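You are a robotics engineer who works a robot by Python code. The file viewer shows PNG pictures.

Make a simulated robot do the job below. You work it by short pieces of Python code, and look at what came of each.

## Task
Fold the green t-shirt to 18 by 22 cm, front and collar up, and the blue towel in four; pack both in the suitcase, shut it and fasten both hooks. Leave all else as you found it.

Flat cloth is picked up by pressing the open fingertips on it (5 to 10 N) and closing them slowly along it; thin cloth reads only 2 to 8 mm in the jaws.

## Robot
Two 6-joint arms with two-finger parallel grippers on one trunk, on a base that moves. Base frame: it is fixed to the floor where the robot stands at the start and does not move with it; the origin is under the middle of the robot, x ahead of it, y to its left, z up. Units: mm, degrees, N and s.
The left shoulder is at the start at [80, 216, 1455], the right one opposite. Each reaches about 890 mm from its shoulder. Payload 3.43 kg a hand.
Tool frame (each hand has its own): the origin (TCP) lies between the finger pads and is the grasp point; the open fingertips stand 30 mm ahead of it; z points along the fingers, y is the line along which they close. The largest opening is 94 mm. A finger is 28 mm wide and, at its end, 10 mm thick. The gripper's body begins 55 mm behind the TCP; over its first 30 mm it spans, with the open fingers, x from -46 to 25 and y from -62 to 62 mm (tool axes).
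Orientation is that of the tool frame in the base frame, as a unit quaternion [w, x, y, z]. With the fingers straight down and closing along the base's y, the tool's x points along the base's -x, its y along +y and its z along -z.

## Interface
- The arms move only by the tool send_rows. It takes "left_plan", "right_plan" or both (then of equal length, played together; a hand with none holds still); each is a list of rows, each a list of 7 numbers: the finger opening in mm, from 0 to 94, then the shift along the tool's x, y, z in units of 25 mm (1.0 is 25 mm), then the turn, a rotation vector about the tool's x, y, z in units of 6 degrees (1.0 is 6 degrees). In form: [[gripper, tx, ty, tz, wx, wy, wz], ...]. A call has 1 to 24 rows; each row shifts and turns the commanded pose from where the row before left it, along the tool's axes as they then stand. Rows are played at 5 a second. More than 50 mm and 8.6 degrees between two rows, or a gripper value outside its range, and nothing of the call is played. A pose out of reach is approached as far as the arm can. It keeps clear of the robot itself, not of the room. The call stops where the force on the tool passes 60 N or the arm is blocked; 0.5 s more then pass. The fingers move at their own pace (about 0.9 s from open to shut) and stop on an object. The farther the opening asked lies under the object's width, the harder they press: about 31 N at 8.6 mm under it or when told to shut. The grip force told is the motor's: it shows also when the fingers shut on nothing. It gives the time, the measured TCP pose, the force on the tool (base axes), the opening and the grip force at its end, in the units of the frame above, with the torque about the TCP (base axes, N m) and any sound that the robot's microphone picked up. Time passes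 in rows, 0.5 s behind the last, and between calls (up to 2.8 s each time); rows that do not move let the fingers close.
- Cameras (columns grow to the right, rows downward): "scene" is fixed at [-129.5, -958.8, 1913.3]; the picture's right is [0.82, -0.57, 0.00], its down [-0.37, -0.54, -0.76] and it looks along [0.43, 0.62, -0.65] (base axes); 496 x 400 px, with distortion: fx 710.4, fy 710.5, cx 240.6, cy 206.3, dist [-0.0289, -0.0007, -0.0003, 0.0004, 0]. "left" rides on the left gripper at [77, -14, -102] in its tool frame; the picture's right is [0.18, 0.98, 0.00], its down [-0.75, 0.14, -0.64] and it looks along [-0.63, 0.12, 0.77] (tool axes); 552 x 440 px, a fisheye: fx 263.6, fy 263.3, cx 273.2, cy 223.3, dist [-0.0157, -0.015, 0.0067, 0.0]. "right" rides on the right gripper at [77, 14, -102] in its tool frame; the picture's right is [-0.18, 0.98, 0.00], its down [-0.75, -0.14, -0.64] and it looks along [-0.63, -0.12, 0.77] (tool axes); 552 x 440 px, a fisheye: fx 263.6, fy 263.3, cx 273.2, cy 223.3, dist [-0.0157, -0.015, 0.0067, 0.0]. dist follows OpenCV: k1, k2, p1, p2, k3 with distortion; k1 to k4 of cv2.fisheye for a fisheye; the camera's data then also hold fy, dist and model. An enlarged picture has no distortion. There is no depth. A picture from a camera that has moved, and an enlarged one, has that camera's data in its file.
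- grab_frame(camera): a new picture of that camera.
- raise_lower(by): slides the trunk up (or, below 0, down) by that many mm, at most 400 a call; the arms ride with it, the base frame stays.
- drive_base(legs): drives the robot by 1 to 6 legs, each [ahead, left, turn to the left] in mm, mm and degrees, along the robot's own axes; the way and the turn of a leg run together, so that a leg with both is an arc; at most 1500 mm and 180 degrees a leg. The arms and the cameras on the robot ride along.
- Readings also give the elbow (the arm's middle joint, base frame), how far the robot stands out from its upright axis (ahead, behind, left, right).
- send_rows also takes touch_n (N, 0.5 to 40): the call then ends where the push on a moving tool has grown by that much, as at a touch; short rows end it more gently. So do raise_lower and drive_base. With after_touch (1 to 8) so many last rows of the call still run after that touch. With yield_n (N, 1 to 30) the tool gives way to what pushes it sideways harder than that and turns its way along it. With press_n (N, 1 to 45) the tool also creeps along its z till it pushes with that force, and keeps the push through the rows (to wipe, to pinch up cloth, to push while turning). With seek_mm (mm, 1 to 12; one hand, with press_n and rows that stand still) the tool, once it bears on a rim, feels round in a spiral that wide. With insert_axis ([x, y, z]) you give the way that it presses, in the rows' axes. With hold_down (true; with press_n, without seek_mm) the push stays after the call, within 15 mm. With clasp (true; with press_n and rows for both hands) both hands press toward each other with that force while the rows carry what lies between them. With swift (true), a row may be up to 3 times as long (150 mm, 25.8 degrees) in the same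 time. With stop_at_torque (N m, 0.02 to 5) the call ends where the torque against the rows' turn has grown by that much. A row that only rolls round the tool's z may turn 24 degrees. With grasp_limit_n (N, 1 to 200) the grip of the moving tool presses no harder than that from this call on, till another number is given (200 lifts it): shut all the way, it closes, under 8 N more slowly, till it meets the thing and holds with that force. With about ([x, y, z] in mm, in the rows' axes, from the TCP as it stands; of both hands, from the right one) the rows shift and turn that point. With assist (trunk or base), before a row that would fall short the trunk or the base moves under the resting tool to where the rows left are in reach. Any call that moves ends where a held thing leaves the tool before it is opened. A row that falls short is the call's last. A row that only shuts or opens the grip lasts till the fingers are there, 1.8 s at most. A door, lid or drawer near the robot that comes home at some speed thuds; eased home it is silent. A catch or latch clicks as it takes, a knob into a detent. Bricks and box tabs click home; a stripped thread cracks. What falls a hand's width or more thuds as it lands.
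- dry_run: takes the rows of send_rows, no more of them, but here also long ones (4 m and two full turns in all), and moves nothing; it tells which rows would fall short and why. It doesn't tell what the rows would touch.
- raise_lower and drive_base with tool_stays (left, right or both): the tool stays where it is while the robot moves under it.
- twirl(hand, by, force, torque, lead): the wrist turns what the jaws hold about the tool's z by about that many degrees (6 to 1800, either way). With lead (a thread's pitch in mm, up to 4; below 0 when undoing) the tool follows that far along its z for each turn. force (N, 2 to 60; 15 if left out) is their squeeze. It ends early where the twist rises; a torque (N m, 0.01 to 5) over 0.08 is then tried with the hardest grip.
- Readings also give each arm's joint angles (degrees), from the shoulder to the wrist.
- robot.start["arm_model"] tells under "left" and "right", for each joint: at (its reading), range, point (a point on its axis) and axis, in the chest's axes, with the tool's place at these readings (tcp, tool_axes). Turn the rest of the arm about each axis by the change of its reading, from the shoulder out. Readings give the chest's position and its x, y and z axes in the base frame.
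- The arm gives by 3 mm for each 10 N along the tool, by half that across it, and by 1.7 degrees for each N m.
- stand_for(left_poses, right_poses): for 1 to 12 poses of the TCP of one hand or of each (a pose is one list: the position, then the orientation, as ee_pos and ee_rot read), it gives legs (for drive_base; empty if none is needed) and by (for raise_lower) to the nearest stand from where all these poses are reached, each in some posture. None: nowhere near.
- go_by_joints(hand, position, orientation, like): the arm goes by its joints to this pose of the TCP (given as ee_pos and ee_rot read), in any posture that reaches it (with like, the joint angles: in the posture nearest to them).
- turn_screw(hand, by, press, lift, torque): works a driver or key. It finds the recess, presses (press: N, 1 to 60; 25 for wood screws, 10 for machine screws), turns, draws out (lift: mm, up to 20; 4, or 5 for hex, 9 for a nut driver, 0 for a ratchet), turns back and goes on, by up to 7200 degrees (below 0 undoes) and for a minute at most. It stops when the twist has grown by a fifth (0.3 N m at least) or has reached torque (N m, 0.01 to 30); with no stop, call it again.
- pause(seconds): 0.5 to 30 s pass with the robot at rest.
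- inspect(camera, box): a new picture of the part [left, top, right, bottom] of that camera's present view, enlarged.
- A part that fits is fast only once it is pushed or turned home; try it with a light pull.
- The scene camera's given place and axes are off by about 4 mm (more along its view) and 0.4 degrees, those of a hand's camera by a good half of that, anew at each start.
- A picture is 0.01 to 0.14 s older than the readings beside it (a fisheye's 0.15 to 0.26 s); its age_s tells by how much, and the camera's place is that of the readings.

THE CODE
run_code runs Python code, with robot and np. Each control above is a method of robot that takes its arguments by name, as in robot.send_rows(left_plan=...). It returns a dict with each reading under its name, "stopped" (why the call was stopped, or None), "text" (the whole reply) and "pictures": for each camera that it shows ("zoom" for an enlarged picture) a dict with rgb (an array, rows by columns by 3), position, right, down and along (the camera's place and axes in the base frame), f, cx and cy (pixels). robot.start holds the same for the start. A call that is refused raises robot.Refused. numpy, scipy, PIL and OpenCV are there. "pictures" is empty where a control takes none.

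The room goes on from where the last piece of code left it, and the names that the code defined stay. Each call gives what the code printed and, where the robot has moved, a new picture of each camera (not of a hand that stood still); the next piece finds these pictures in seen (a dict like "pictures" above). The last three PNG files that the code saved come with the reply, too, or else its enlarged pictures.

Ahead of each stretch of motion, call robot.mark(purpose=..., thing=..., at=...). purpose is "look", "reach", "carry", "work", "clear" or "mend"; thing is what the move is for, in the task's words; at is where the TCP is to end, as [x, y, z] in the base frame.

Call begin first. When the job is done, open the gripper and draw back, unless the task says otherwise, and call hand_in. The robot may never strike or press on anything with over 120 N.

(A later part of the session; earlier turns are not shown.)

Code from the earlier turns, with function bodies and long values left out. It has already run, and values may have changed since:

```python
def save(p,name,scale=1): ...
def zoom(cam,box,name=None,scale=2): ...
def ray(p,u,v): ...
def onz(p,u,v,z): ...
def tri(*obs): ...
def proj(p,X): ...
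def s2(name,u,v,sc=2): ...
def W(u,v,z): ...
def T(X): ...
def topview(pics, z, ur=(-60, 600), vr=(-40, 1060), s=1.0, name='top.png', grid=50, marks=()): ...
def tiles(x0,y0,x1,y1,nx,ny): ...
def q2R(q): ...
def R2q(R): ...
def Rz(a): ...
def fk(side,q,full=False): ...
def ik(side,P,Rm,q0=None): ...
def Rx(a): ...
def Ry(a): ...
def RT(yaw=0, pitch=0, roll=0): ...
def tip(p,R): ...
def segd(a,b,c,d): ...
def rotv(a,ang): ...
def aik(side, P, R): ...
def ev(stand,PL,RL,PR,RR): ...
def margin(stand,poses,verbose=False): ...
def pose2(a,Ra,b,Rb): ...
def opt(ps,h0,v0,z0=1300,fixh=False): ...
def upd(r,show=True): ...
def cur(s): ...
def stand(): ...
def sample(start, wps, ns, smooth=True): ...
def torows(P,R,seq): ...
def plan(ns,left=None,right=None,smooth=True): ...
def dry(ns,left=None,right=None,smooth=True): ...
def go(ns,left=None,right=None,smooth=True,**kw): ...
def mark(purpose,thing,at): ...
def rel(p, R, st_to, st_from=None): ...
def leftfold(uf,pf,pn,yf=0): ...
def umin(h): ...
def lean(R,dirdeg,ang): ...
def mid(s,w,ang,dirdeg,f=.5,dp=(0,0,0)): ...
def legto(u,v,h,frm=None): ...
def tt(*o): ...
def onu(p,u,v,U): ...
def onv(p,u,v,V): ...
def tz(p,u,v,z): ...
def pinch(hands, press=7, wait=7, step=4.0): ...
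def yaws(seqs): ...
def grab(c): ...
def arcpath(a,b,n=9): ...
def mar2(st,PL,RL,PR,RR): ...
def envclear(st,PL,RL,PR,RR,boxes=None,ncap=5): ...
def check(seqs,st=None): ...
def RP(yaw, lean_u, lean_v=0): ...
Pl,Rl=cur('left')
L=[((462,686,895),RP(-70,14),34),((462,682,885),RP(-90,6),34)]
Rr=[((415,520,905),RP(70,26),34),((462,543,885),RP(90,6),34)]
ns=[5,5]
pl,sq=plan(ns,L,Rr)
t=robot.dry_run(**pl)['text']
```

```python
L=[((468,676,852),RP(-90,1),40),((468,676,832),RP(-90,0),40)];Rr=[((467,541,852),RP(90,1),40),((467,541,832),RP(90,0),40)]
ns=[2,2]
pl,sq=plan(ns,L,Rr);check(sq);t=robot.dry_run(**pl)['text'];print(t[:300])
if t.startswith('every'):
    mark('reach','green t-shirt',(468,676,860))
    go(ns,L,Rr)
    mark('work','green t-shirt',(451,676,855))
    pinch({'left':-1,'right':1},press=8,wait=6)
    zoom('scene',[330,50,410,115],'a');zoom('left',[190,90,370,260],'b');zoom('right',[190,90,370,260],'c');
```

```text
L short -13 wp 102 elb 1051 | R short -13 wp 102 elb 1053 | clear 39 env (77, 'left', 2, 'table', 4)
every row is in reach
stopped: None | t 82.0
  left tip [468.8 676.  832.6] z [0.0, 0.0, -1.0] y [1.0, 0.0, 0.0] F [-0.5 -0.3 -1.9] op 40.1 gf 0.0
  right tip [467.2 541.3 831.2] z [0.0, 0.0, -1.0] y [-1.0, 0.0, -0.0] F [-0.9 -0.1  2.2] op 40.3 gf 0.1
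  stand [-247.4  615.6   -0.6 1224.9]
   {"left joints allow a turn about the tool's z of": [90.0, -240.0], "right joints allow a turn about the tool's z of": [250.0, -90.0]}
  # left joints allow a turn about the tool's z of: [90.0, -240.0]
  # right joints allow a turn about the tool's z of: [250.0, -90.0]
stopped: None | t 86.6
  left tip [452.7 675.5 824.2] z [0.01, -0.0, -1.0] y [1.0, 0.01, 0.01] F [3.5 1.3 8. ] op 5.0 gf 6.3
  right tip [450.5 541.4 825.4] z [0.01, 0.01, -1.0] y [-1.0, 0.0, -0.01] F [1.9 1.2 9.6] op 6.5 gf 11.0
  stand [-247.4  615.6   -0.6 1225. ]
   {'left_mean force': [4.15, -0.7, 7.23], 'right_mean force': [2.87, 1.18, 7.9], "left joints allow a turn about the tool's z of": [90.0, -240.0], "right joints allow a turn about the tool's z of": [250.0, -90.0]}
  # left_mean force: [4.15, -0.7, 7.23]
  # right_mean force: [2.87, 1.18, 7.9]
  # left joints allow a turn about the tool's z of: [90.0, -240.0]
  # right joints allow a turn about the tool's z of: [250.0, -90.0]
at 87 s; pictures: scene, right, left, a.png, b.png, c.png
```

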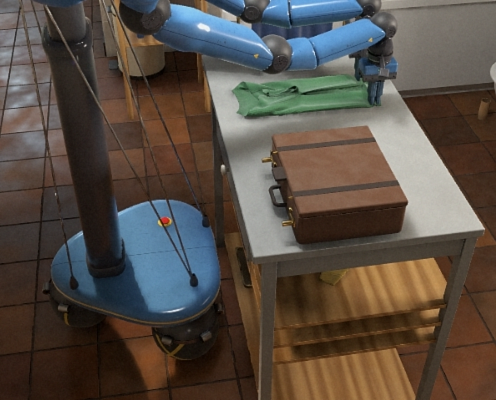

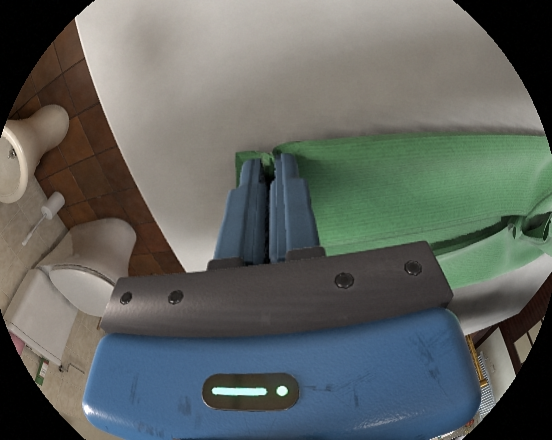

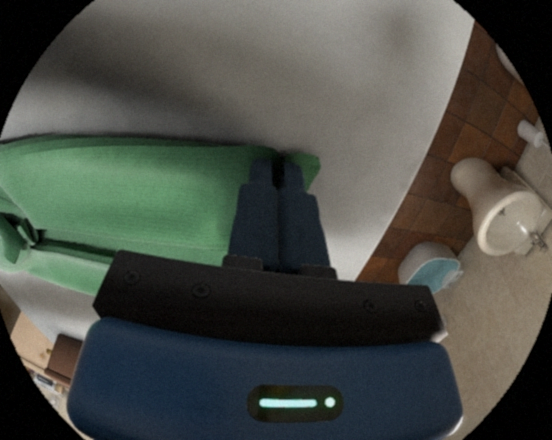

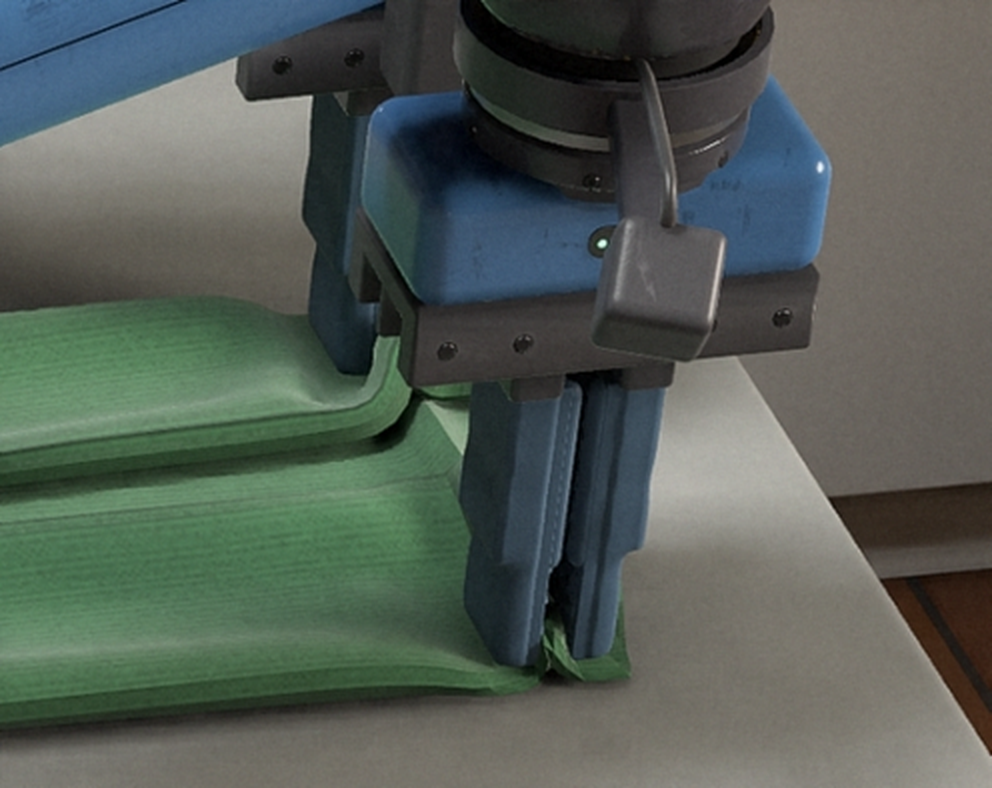

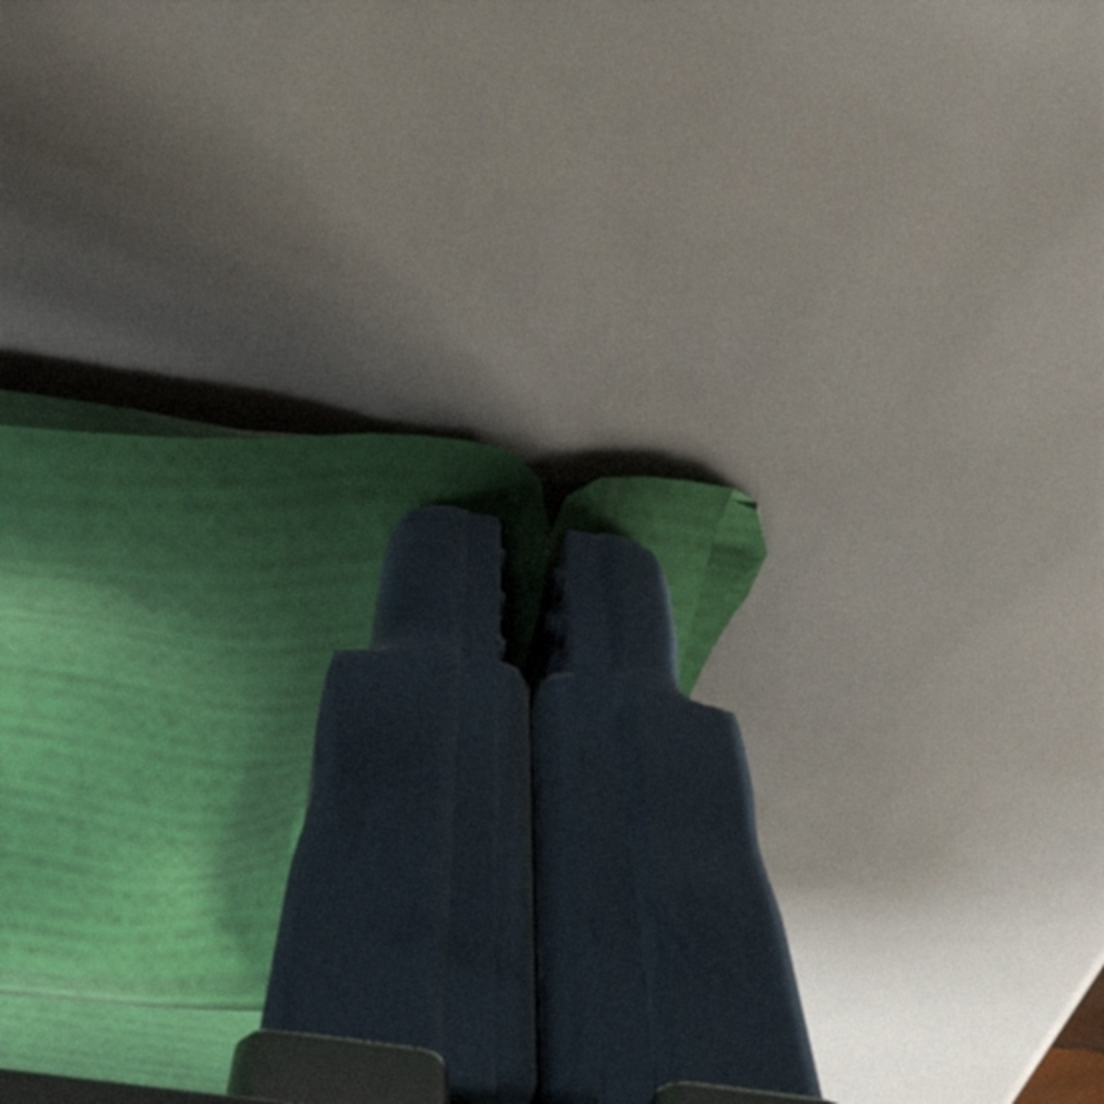

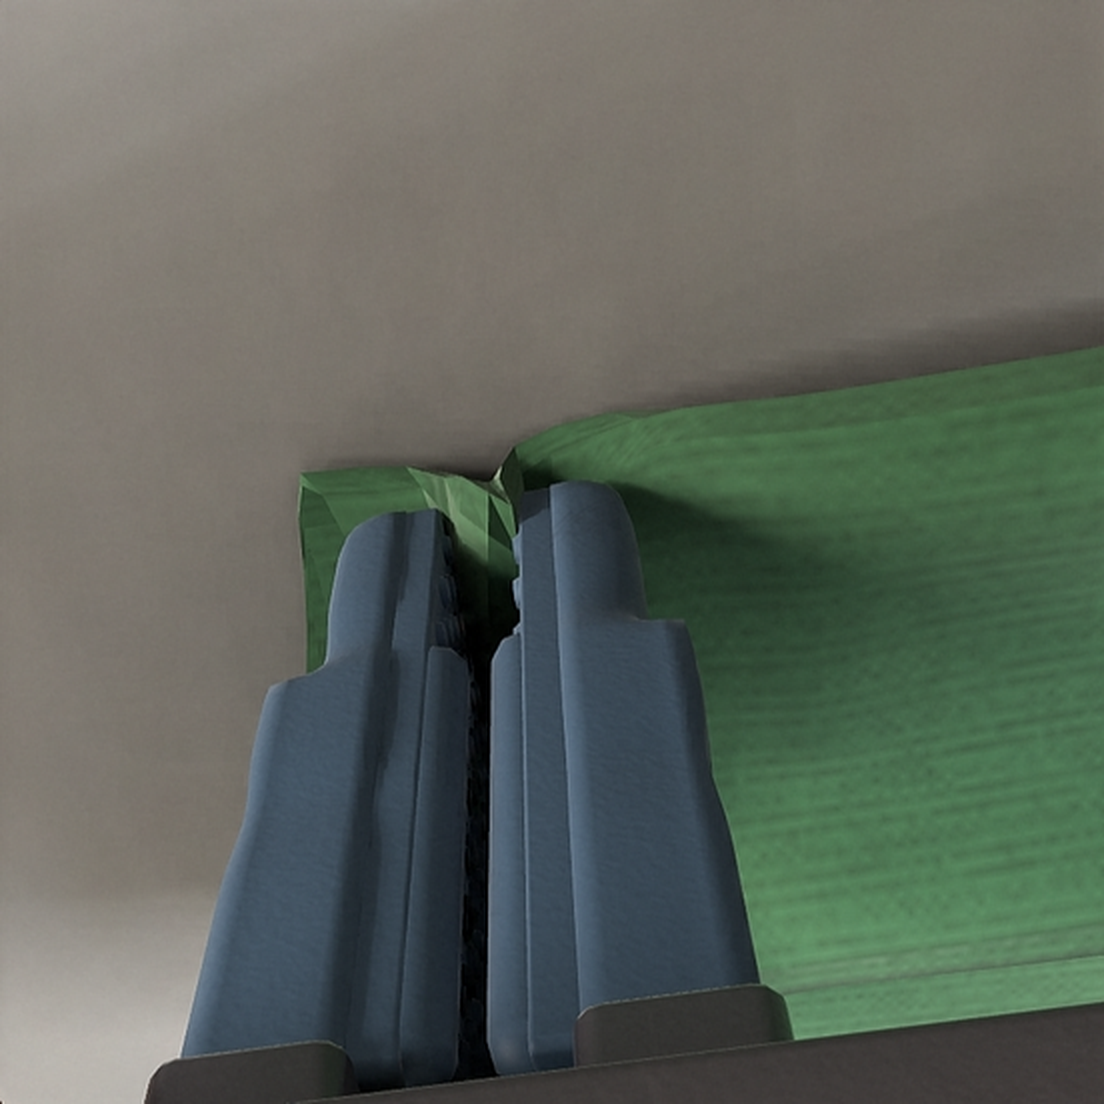

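```python
L=[((440,676,870),RP(-90,8),0),((392,676,940),RP(-90,26),0)];Rr=[((439,541,870),RP(90,8),0),((391,541,940),RP(90,26),0)]
ns=[4,5]
pl,sq=plan(ns,L,Rr);check(sq);t=robot.dry_run(**pl)['text'];print(t[:300])
if t.startswith('every'):
    mark('work','green t-shirt',(93,676,878))
    go(ns,L,Rr)
    zoom('scene',[215,20,415,150],'a')
```

```text
L short -40 wp 111 elb 946 | R short -40 wp 111 elb 946 | clear 39 env (62, 'right', 0, 'table', 9)
every row is in reach
stopped: None | t 88.9
  left tip [390.2 676.6 934.1] z [0.43, 0.0, -0.9] y [0.9, -0.0, 0.43] F [ 1.1  0.1 -0.8] op 4.8 gf 4.7
  right tip [390.1 541.2 936.1] z [0.43, -0.0, -0.9] y [-0.9, -0.0, -0.43] F [0.2 0.9 0.9] op 4.8 gf 31.0
  stand [-247.4  615.7   -0.6 1224.9]
   {"left joints allow a turn about the tool's z of": [90.0, -240.0], "right joints allow a turn about the tool's z of": [250.0, -90.0]}
  # left joints allow a turn about the tool's z of: [90.0, -240.0]
  # right joints allow a turn about the tool's z of: [250.0, -90.0]
at 89 s; pictures: scene, right, left, a.png
```

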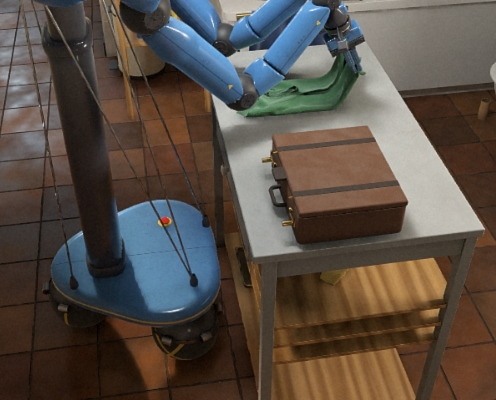

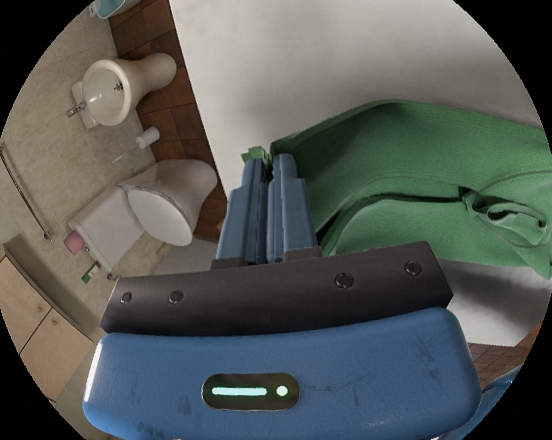

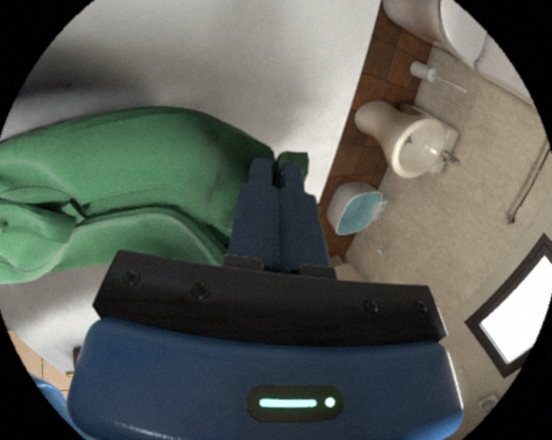

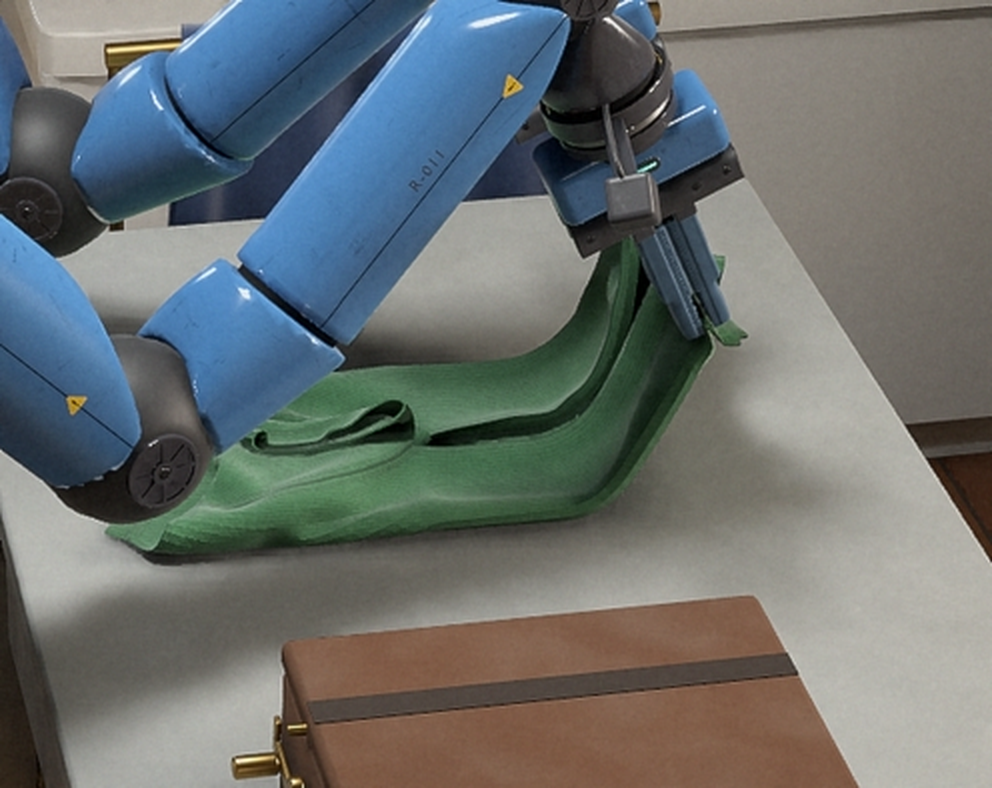

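```python
upd(robot.drive_base(legs=[legto(-467,615,-0.6)]))
zoom('scene',[215,20,415,150],'a')
topview([grab('right')],828,ur=(0,400),vr=(420,820),s=2.4,name='top.png',grid=25)
topview([grab('left')],828,ur=(0,400),vr=(420,820),s=2.4,name='top2.png',grid=25);
```

```text
stopped: None | t 91.4
  left tip [177.5 674.9 933.3] z [0.43, 0.0, -0.9] y [0.9, -0.0, 0.43] F [1.8 1.1 0. ] op 4.8 gf 5.0
  right tip [177.1 539.9 935.7] z [0.43, -0.0, -0.9] y [-0.9, -0.0, -0.43] F [0.  1.9 1.8] op 4.8 gf 31.0
  stand [-461.6  610.8   -0.7 1224.9]
at 92 s; pictures: scene, right, left, a.png, top.png, top2.png
```

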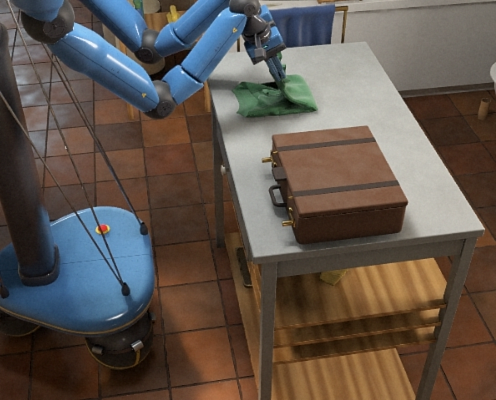

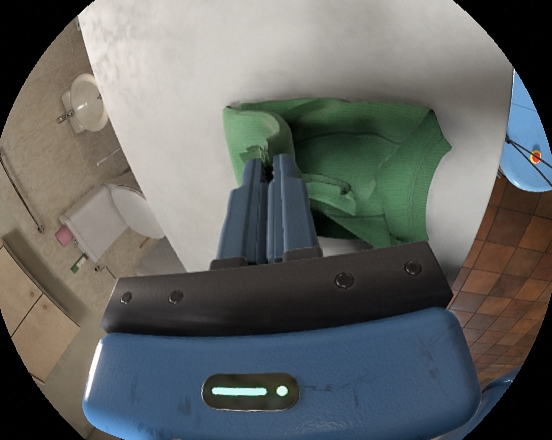

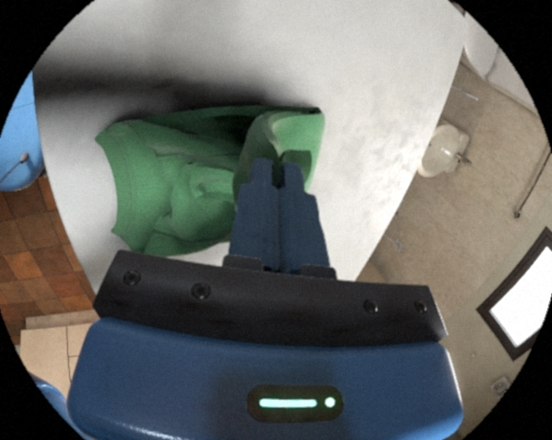

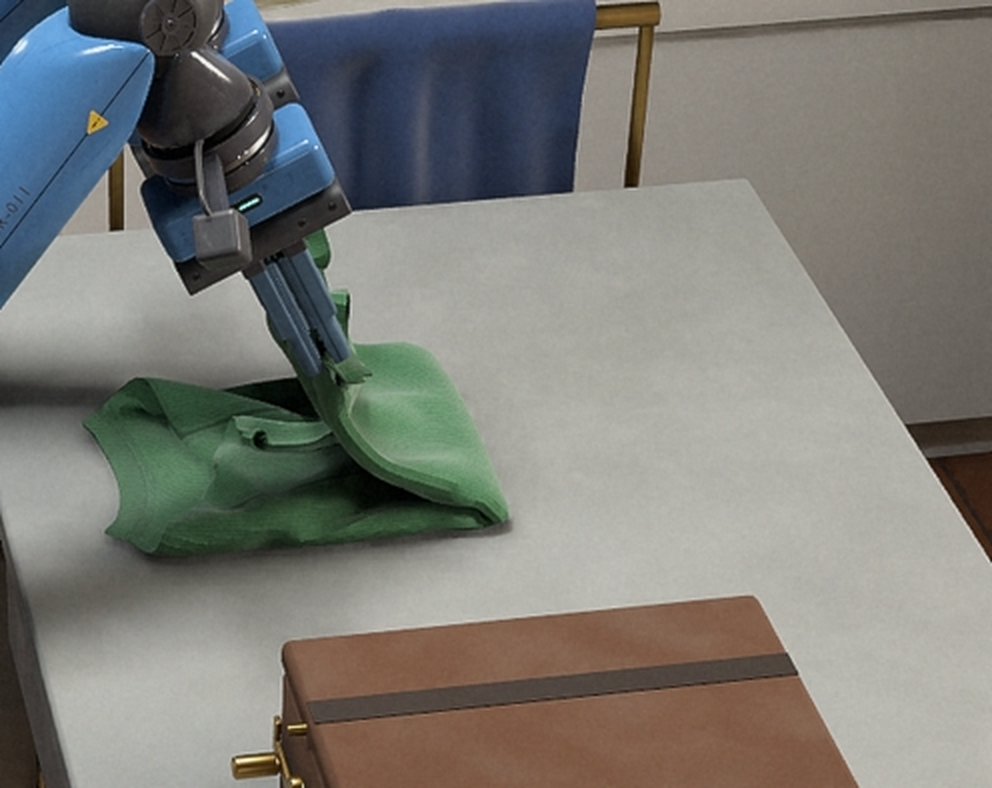

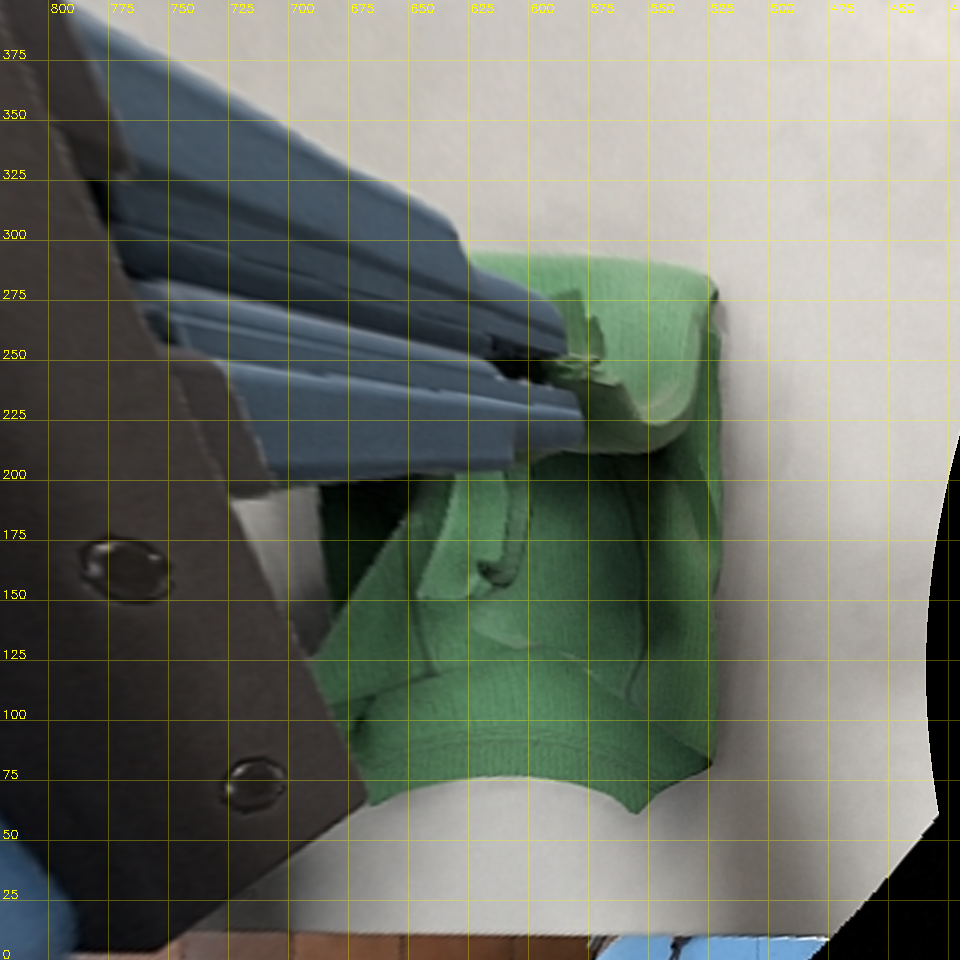

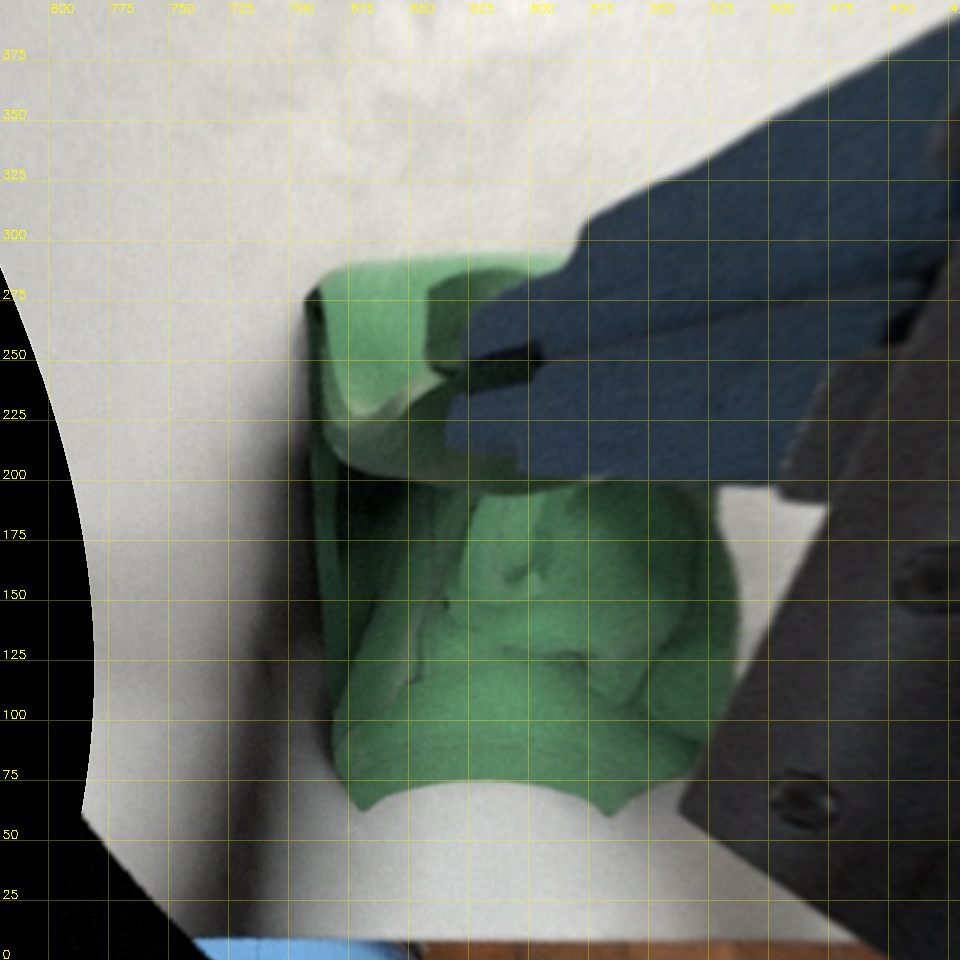

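```python
L=[((140,675,900),RP(-90,42),0),((118,674,860),RP(-90,56),0)];Rr=[((140,540,900),RP(90,42),0),((118,540,860),RP(90,56),0)]
ns=[4,4]
pl,sq=plan(ns,L,Rr);check(sq);t=robot.dry_run(**pl)['text'];print(t[:300])
if t.startswith('every'):
    go(ns,L,Rr)
    zoom('scene',[215,50,335,140],'a')
    topview([grab('right')],835,ur=(0,400),vr=(420,820),s=2.4,name='top.png',grid=25)
    topview([grab('left')],835,ur=(0,400),vr=(420,820),s=2.4,name='top2.png',grid=25);
```

```text
L short -219 wp 108 elb 863 | R short -216 wp 108 elb 864 | clear 38 env (28, 'right', 3, 'table', 8)
every row is in reach
stopped: None | t 93.6
  left tip [117.1 673.4 861. ] z [0.83, 0.0, -0.56] y [0.56, 0.0, 0.83] F [ 2.1  0.7 -0.1] op 4.6 gf 4.2
  right tip [117.3 540.7 860.1] z [0.83, 0.0, -0.56] y [-0.56, 0.0, -0.83] F [1.8 0.7 3.8] op 4.6 gf 30.6
  stand [-461.3  610.8   -0.7 1224.9]
   {"left joints allow a turn about the tool's z of": [100.0, -230.0], "right joints allow a turn about the tool's z of": [240.0, -100.0]}
  # left joints allow a turn about the tool's z of: [100.0, -230.0]
  # right joints allow a turn about the tool's z of: [240.0, -100.0]
at 94 s; pictures: scene, right, left, a.png, top.png, top2.png
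```

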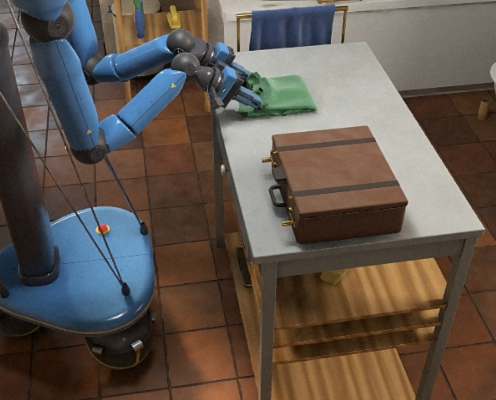

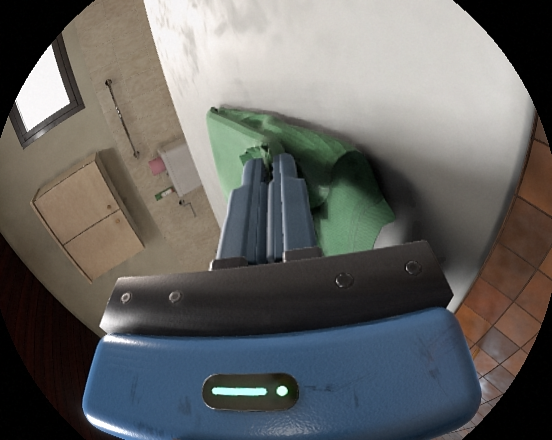

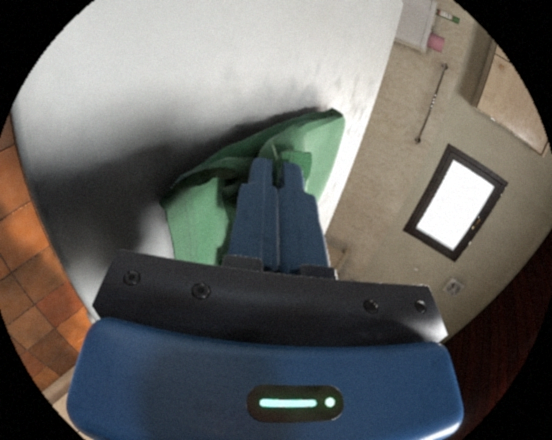

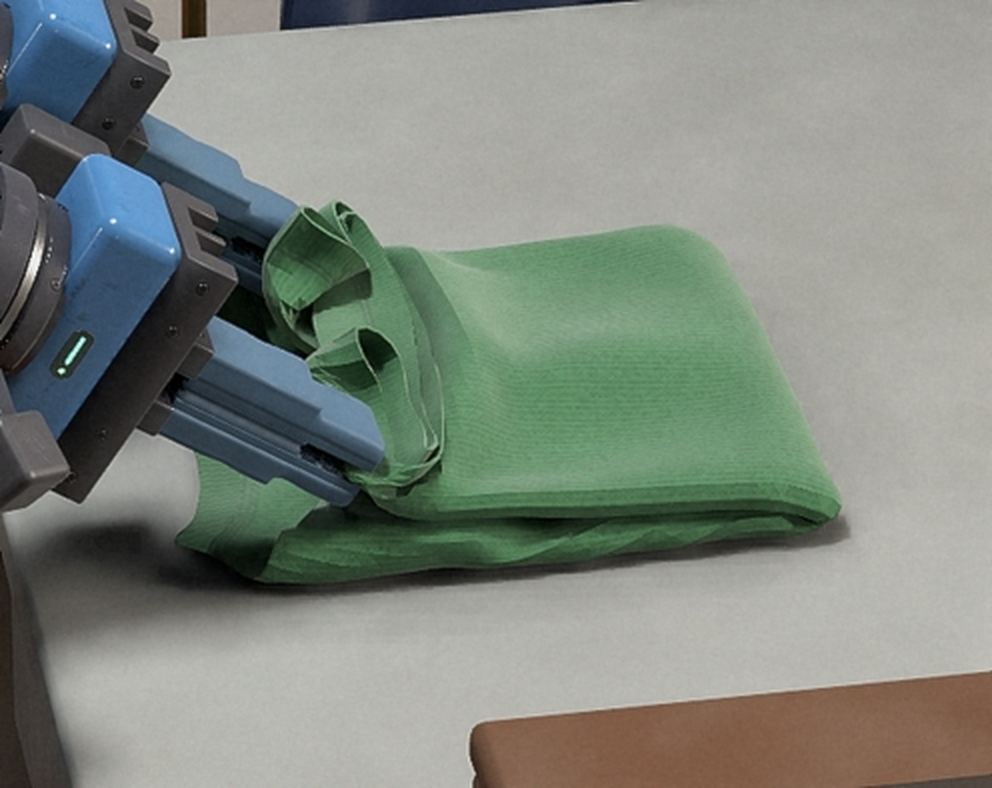

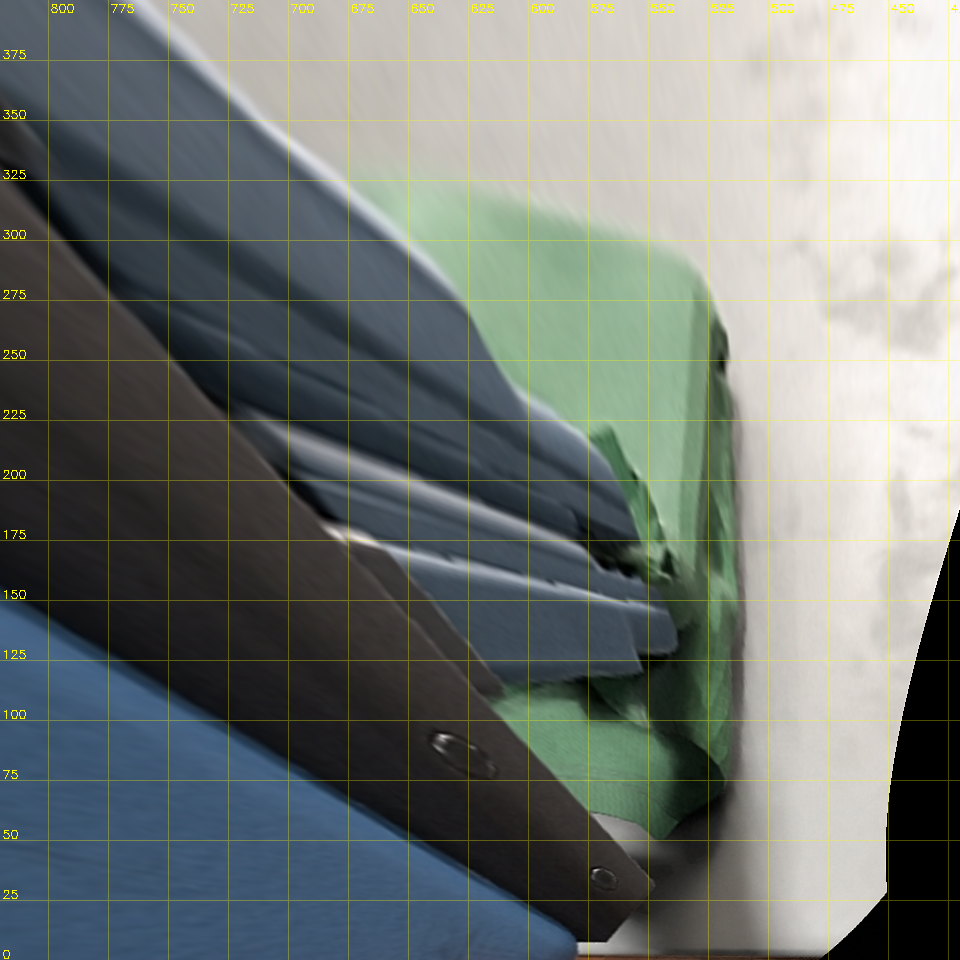

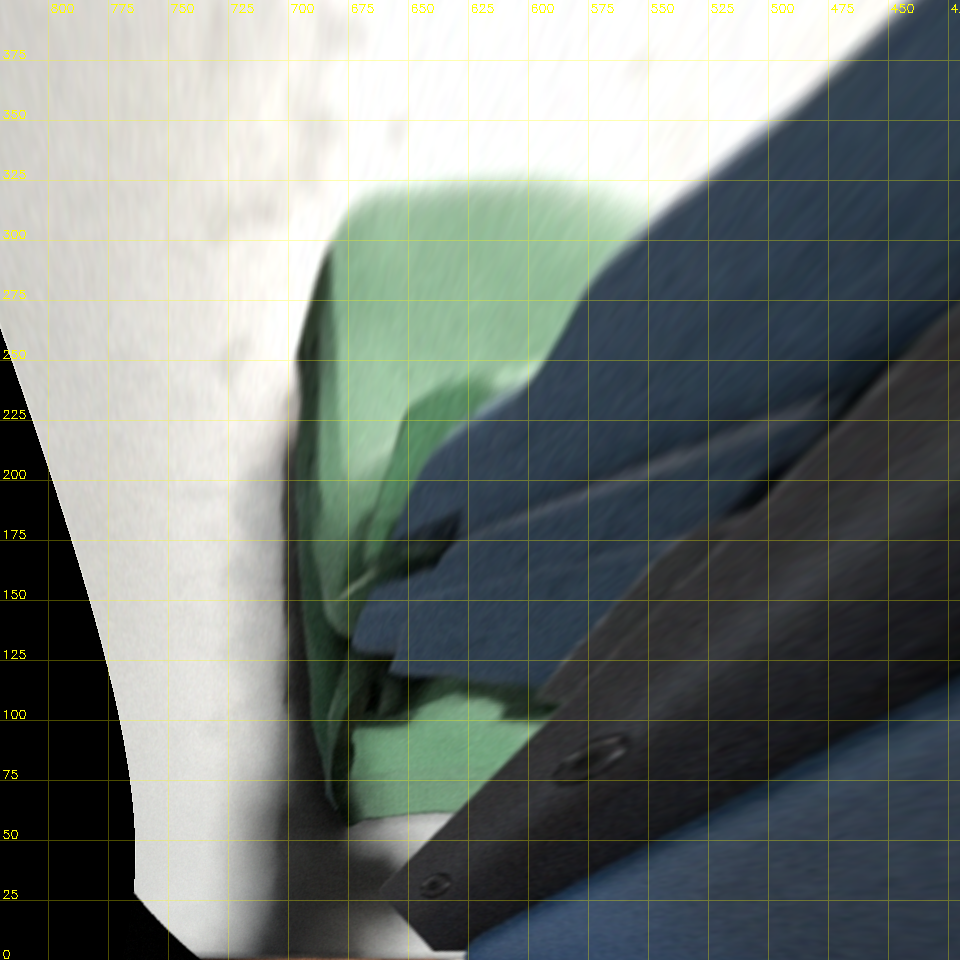

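```python
def both(wl,yawL=-90,yawR=90):
    # wl: (u, v-centre, z, lean, opening)
    return [((u,v+67.5,z),RP(yawL,p),o) for u,v,z,p,o in wl],[((u,v-67.5,z),RP(yawR,p),o) for u,v,z,p,o in wl]
def run(ns,L=None,Rr=None,mk=None,**kw):
    pl,sq=plan(ns,L,Rr);check(sq);t=robot.dry_run(**pl)['text']
    if not t.startswith('every'):
        print('NOT RUN:',t[:400]);return None
    if mk:
        s=mk[2] if len(mk)>2 else next(iter(sq));mark(mk[0],mk[1],sq[s][-1][0])
    return go(ns,L,Rr,**kw)
L,Rr=both([(120,607,865,56,14),(121,607,868,56,24),(85,607,868,56,26),(62,607,880,56,30),(70,607,925,50,40),(150,607,935,32,44)])
r=run([2,2,3,2,3,4],L,Rr,('clear','green t-shirt'))
zoom('scene',[215,50,335,140],'a')
topview([grab('right')],835,ur=(0,400),vr=(420,820),s=2.4,name='top.png',grid=25)
topview([grab('left')],835,ur=(0,400),vr=(420,820),s=2.4,name='top2.png',grid=25);
```

```text
L short -243 wp 108 elb 861 | R short -240 wp 108 elb 861 | clear 38 env (30, 'right', 3, 'table', 1)
stopped: None | t 97.9
  left tip [151.4 674.9 934.1] z [0.53, 0.0, -0.85] y [0.85, -0.01, 0.53] F [ 2.7  0.1 -0.9] op 44.2 gf 0.1
  right tip [151.6 539.1 934.3] z [0.53, -0.0, -0.85] y [-0.85, -0.0, -0.53] F [0.5 3.4 0.9] op 43.9 gf 0.1
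  stand [-461.2  610.8   -0.7 1224.9]
   {"left joints allow a turn about the tool's z of": [90.0, -240.0], "right joints allow a turn about the tool's z of": [250.0, -90.0]}
  # left joints allow a turn about the tool's z of: [90.0, -240.0]
  # right joints allow a turn about the tool's z of: [250.0, -90.0]
at 98 s; pictures: scene, right, left, a.png, top.png, top2.png
```

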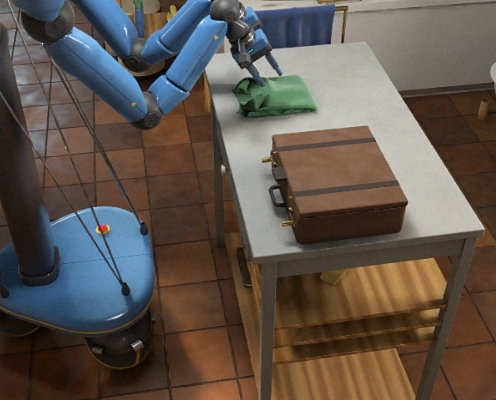

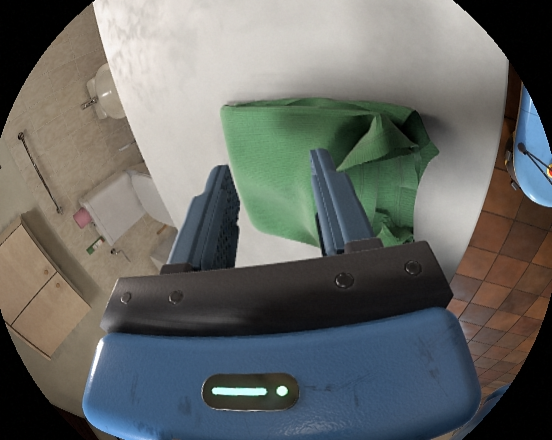

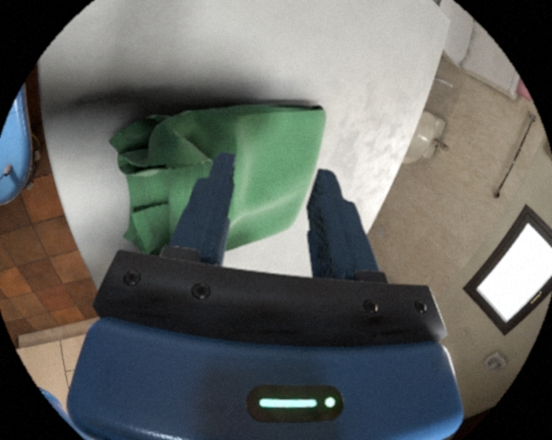

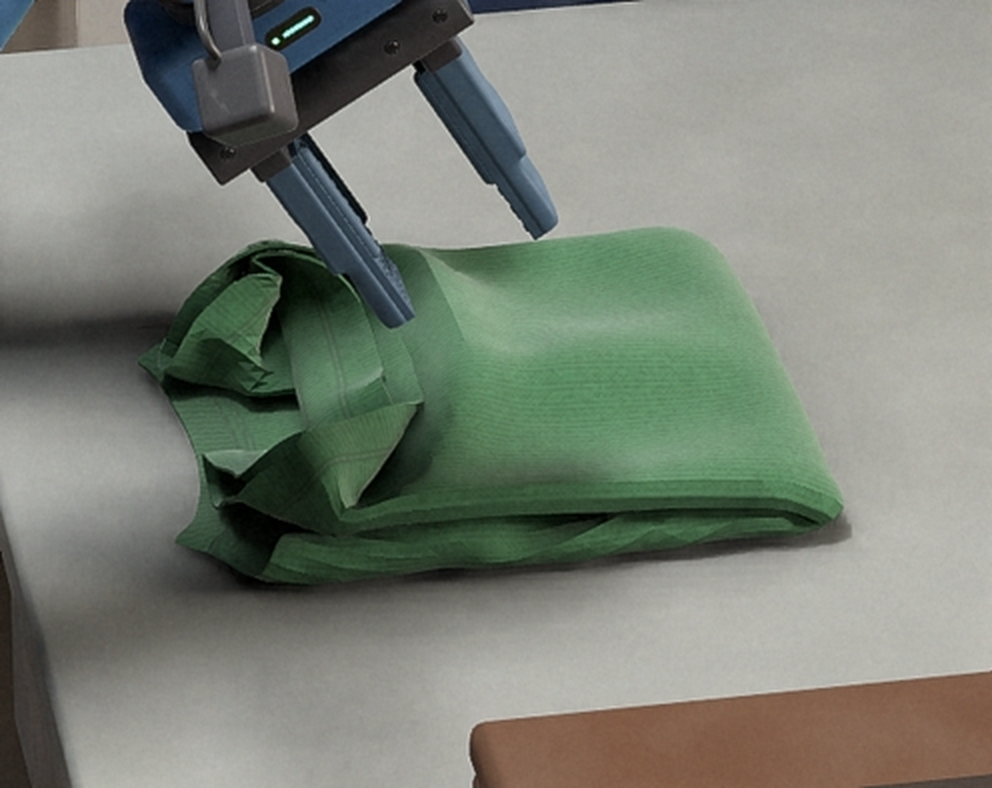

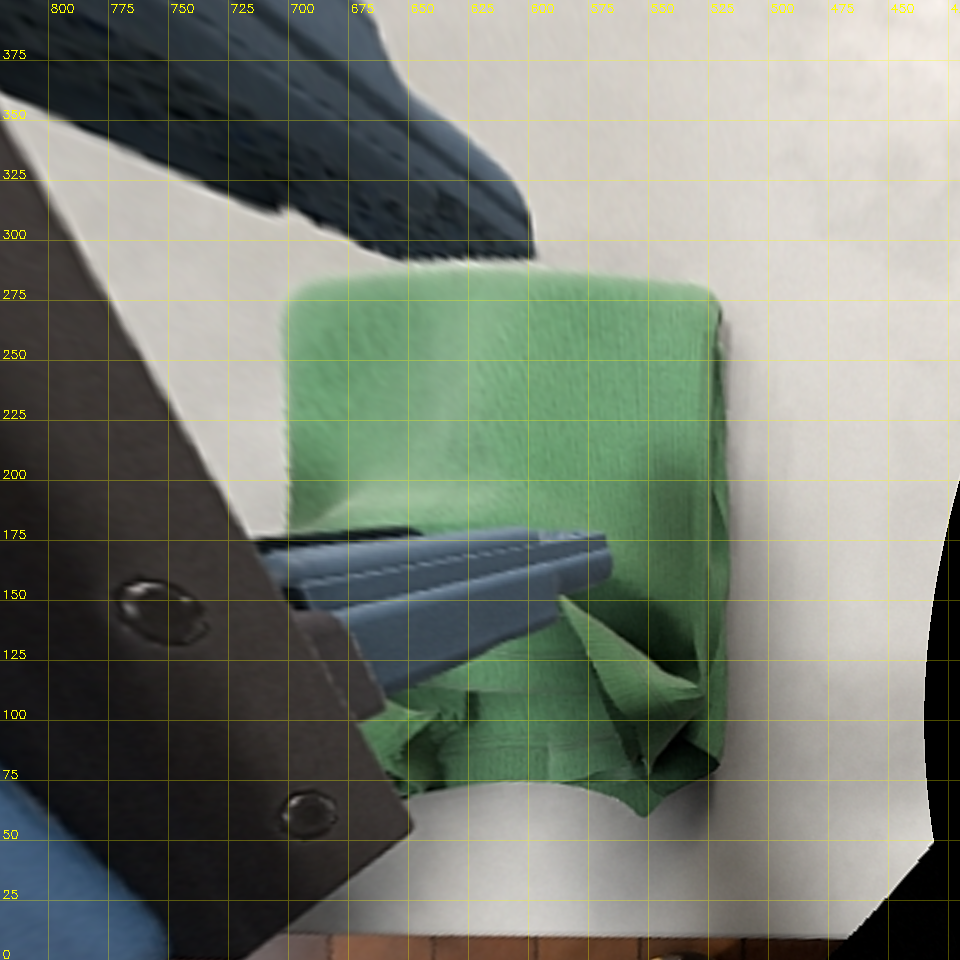

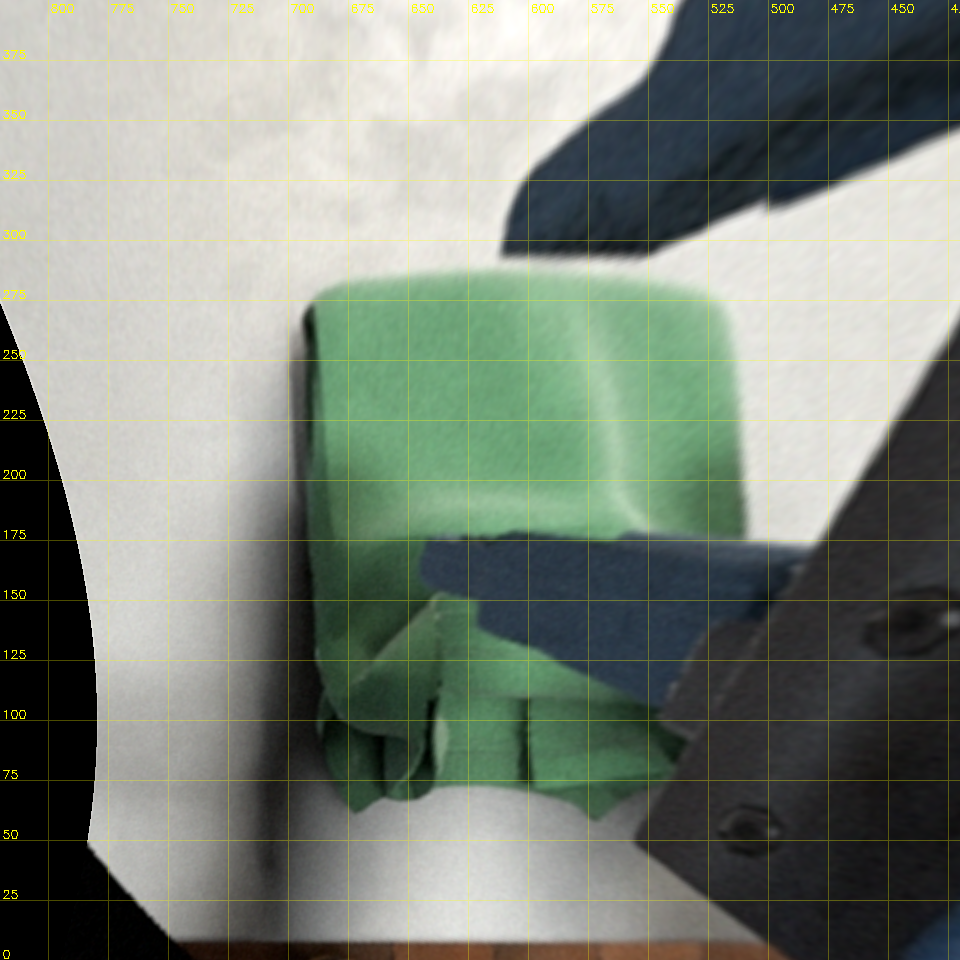

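```python
zoom('left',[100,100,250,260],'a');zoom('right',[300,90,450,260],'b');zoom('scene',[228,68,288,120],'c');
```

```text
at 98 s; pictures: a.png, b.png, c.png
```

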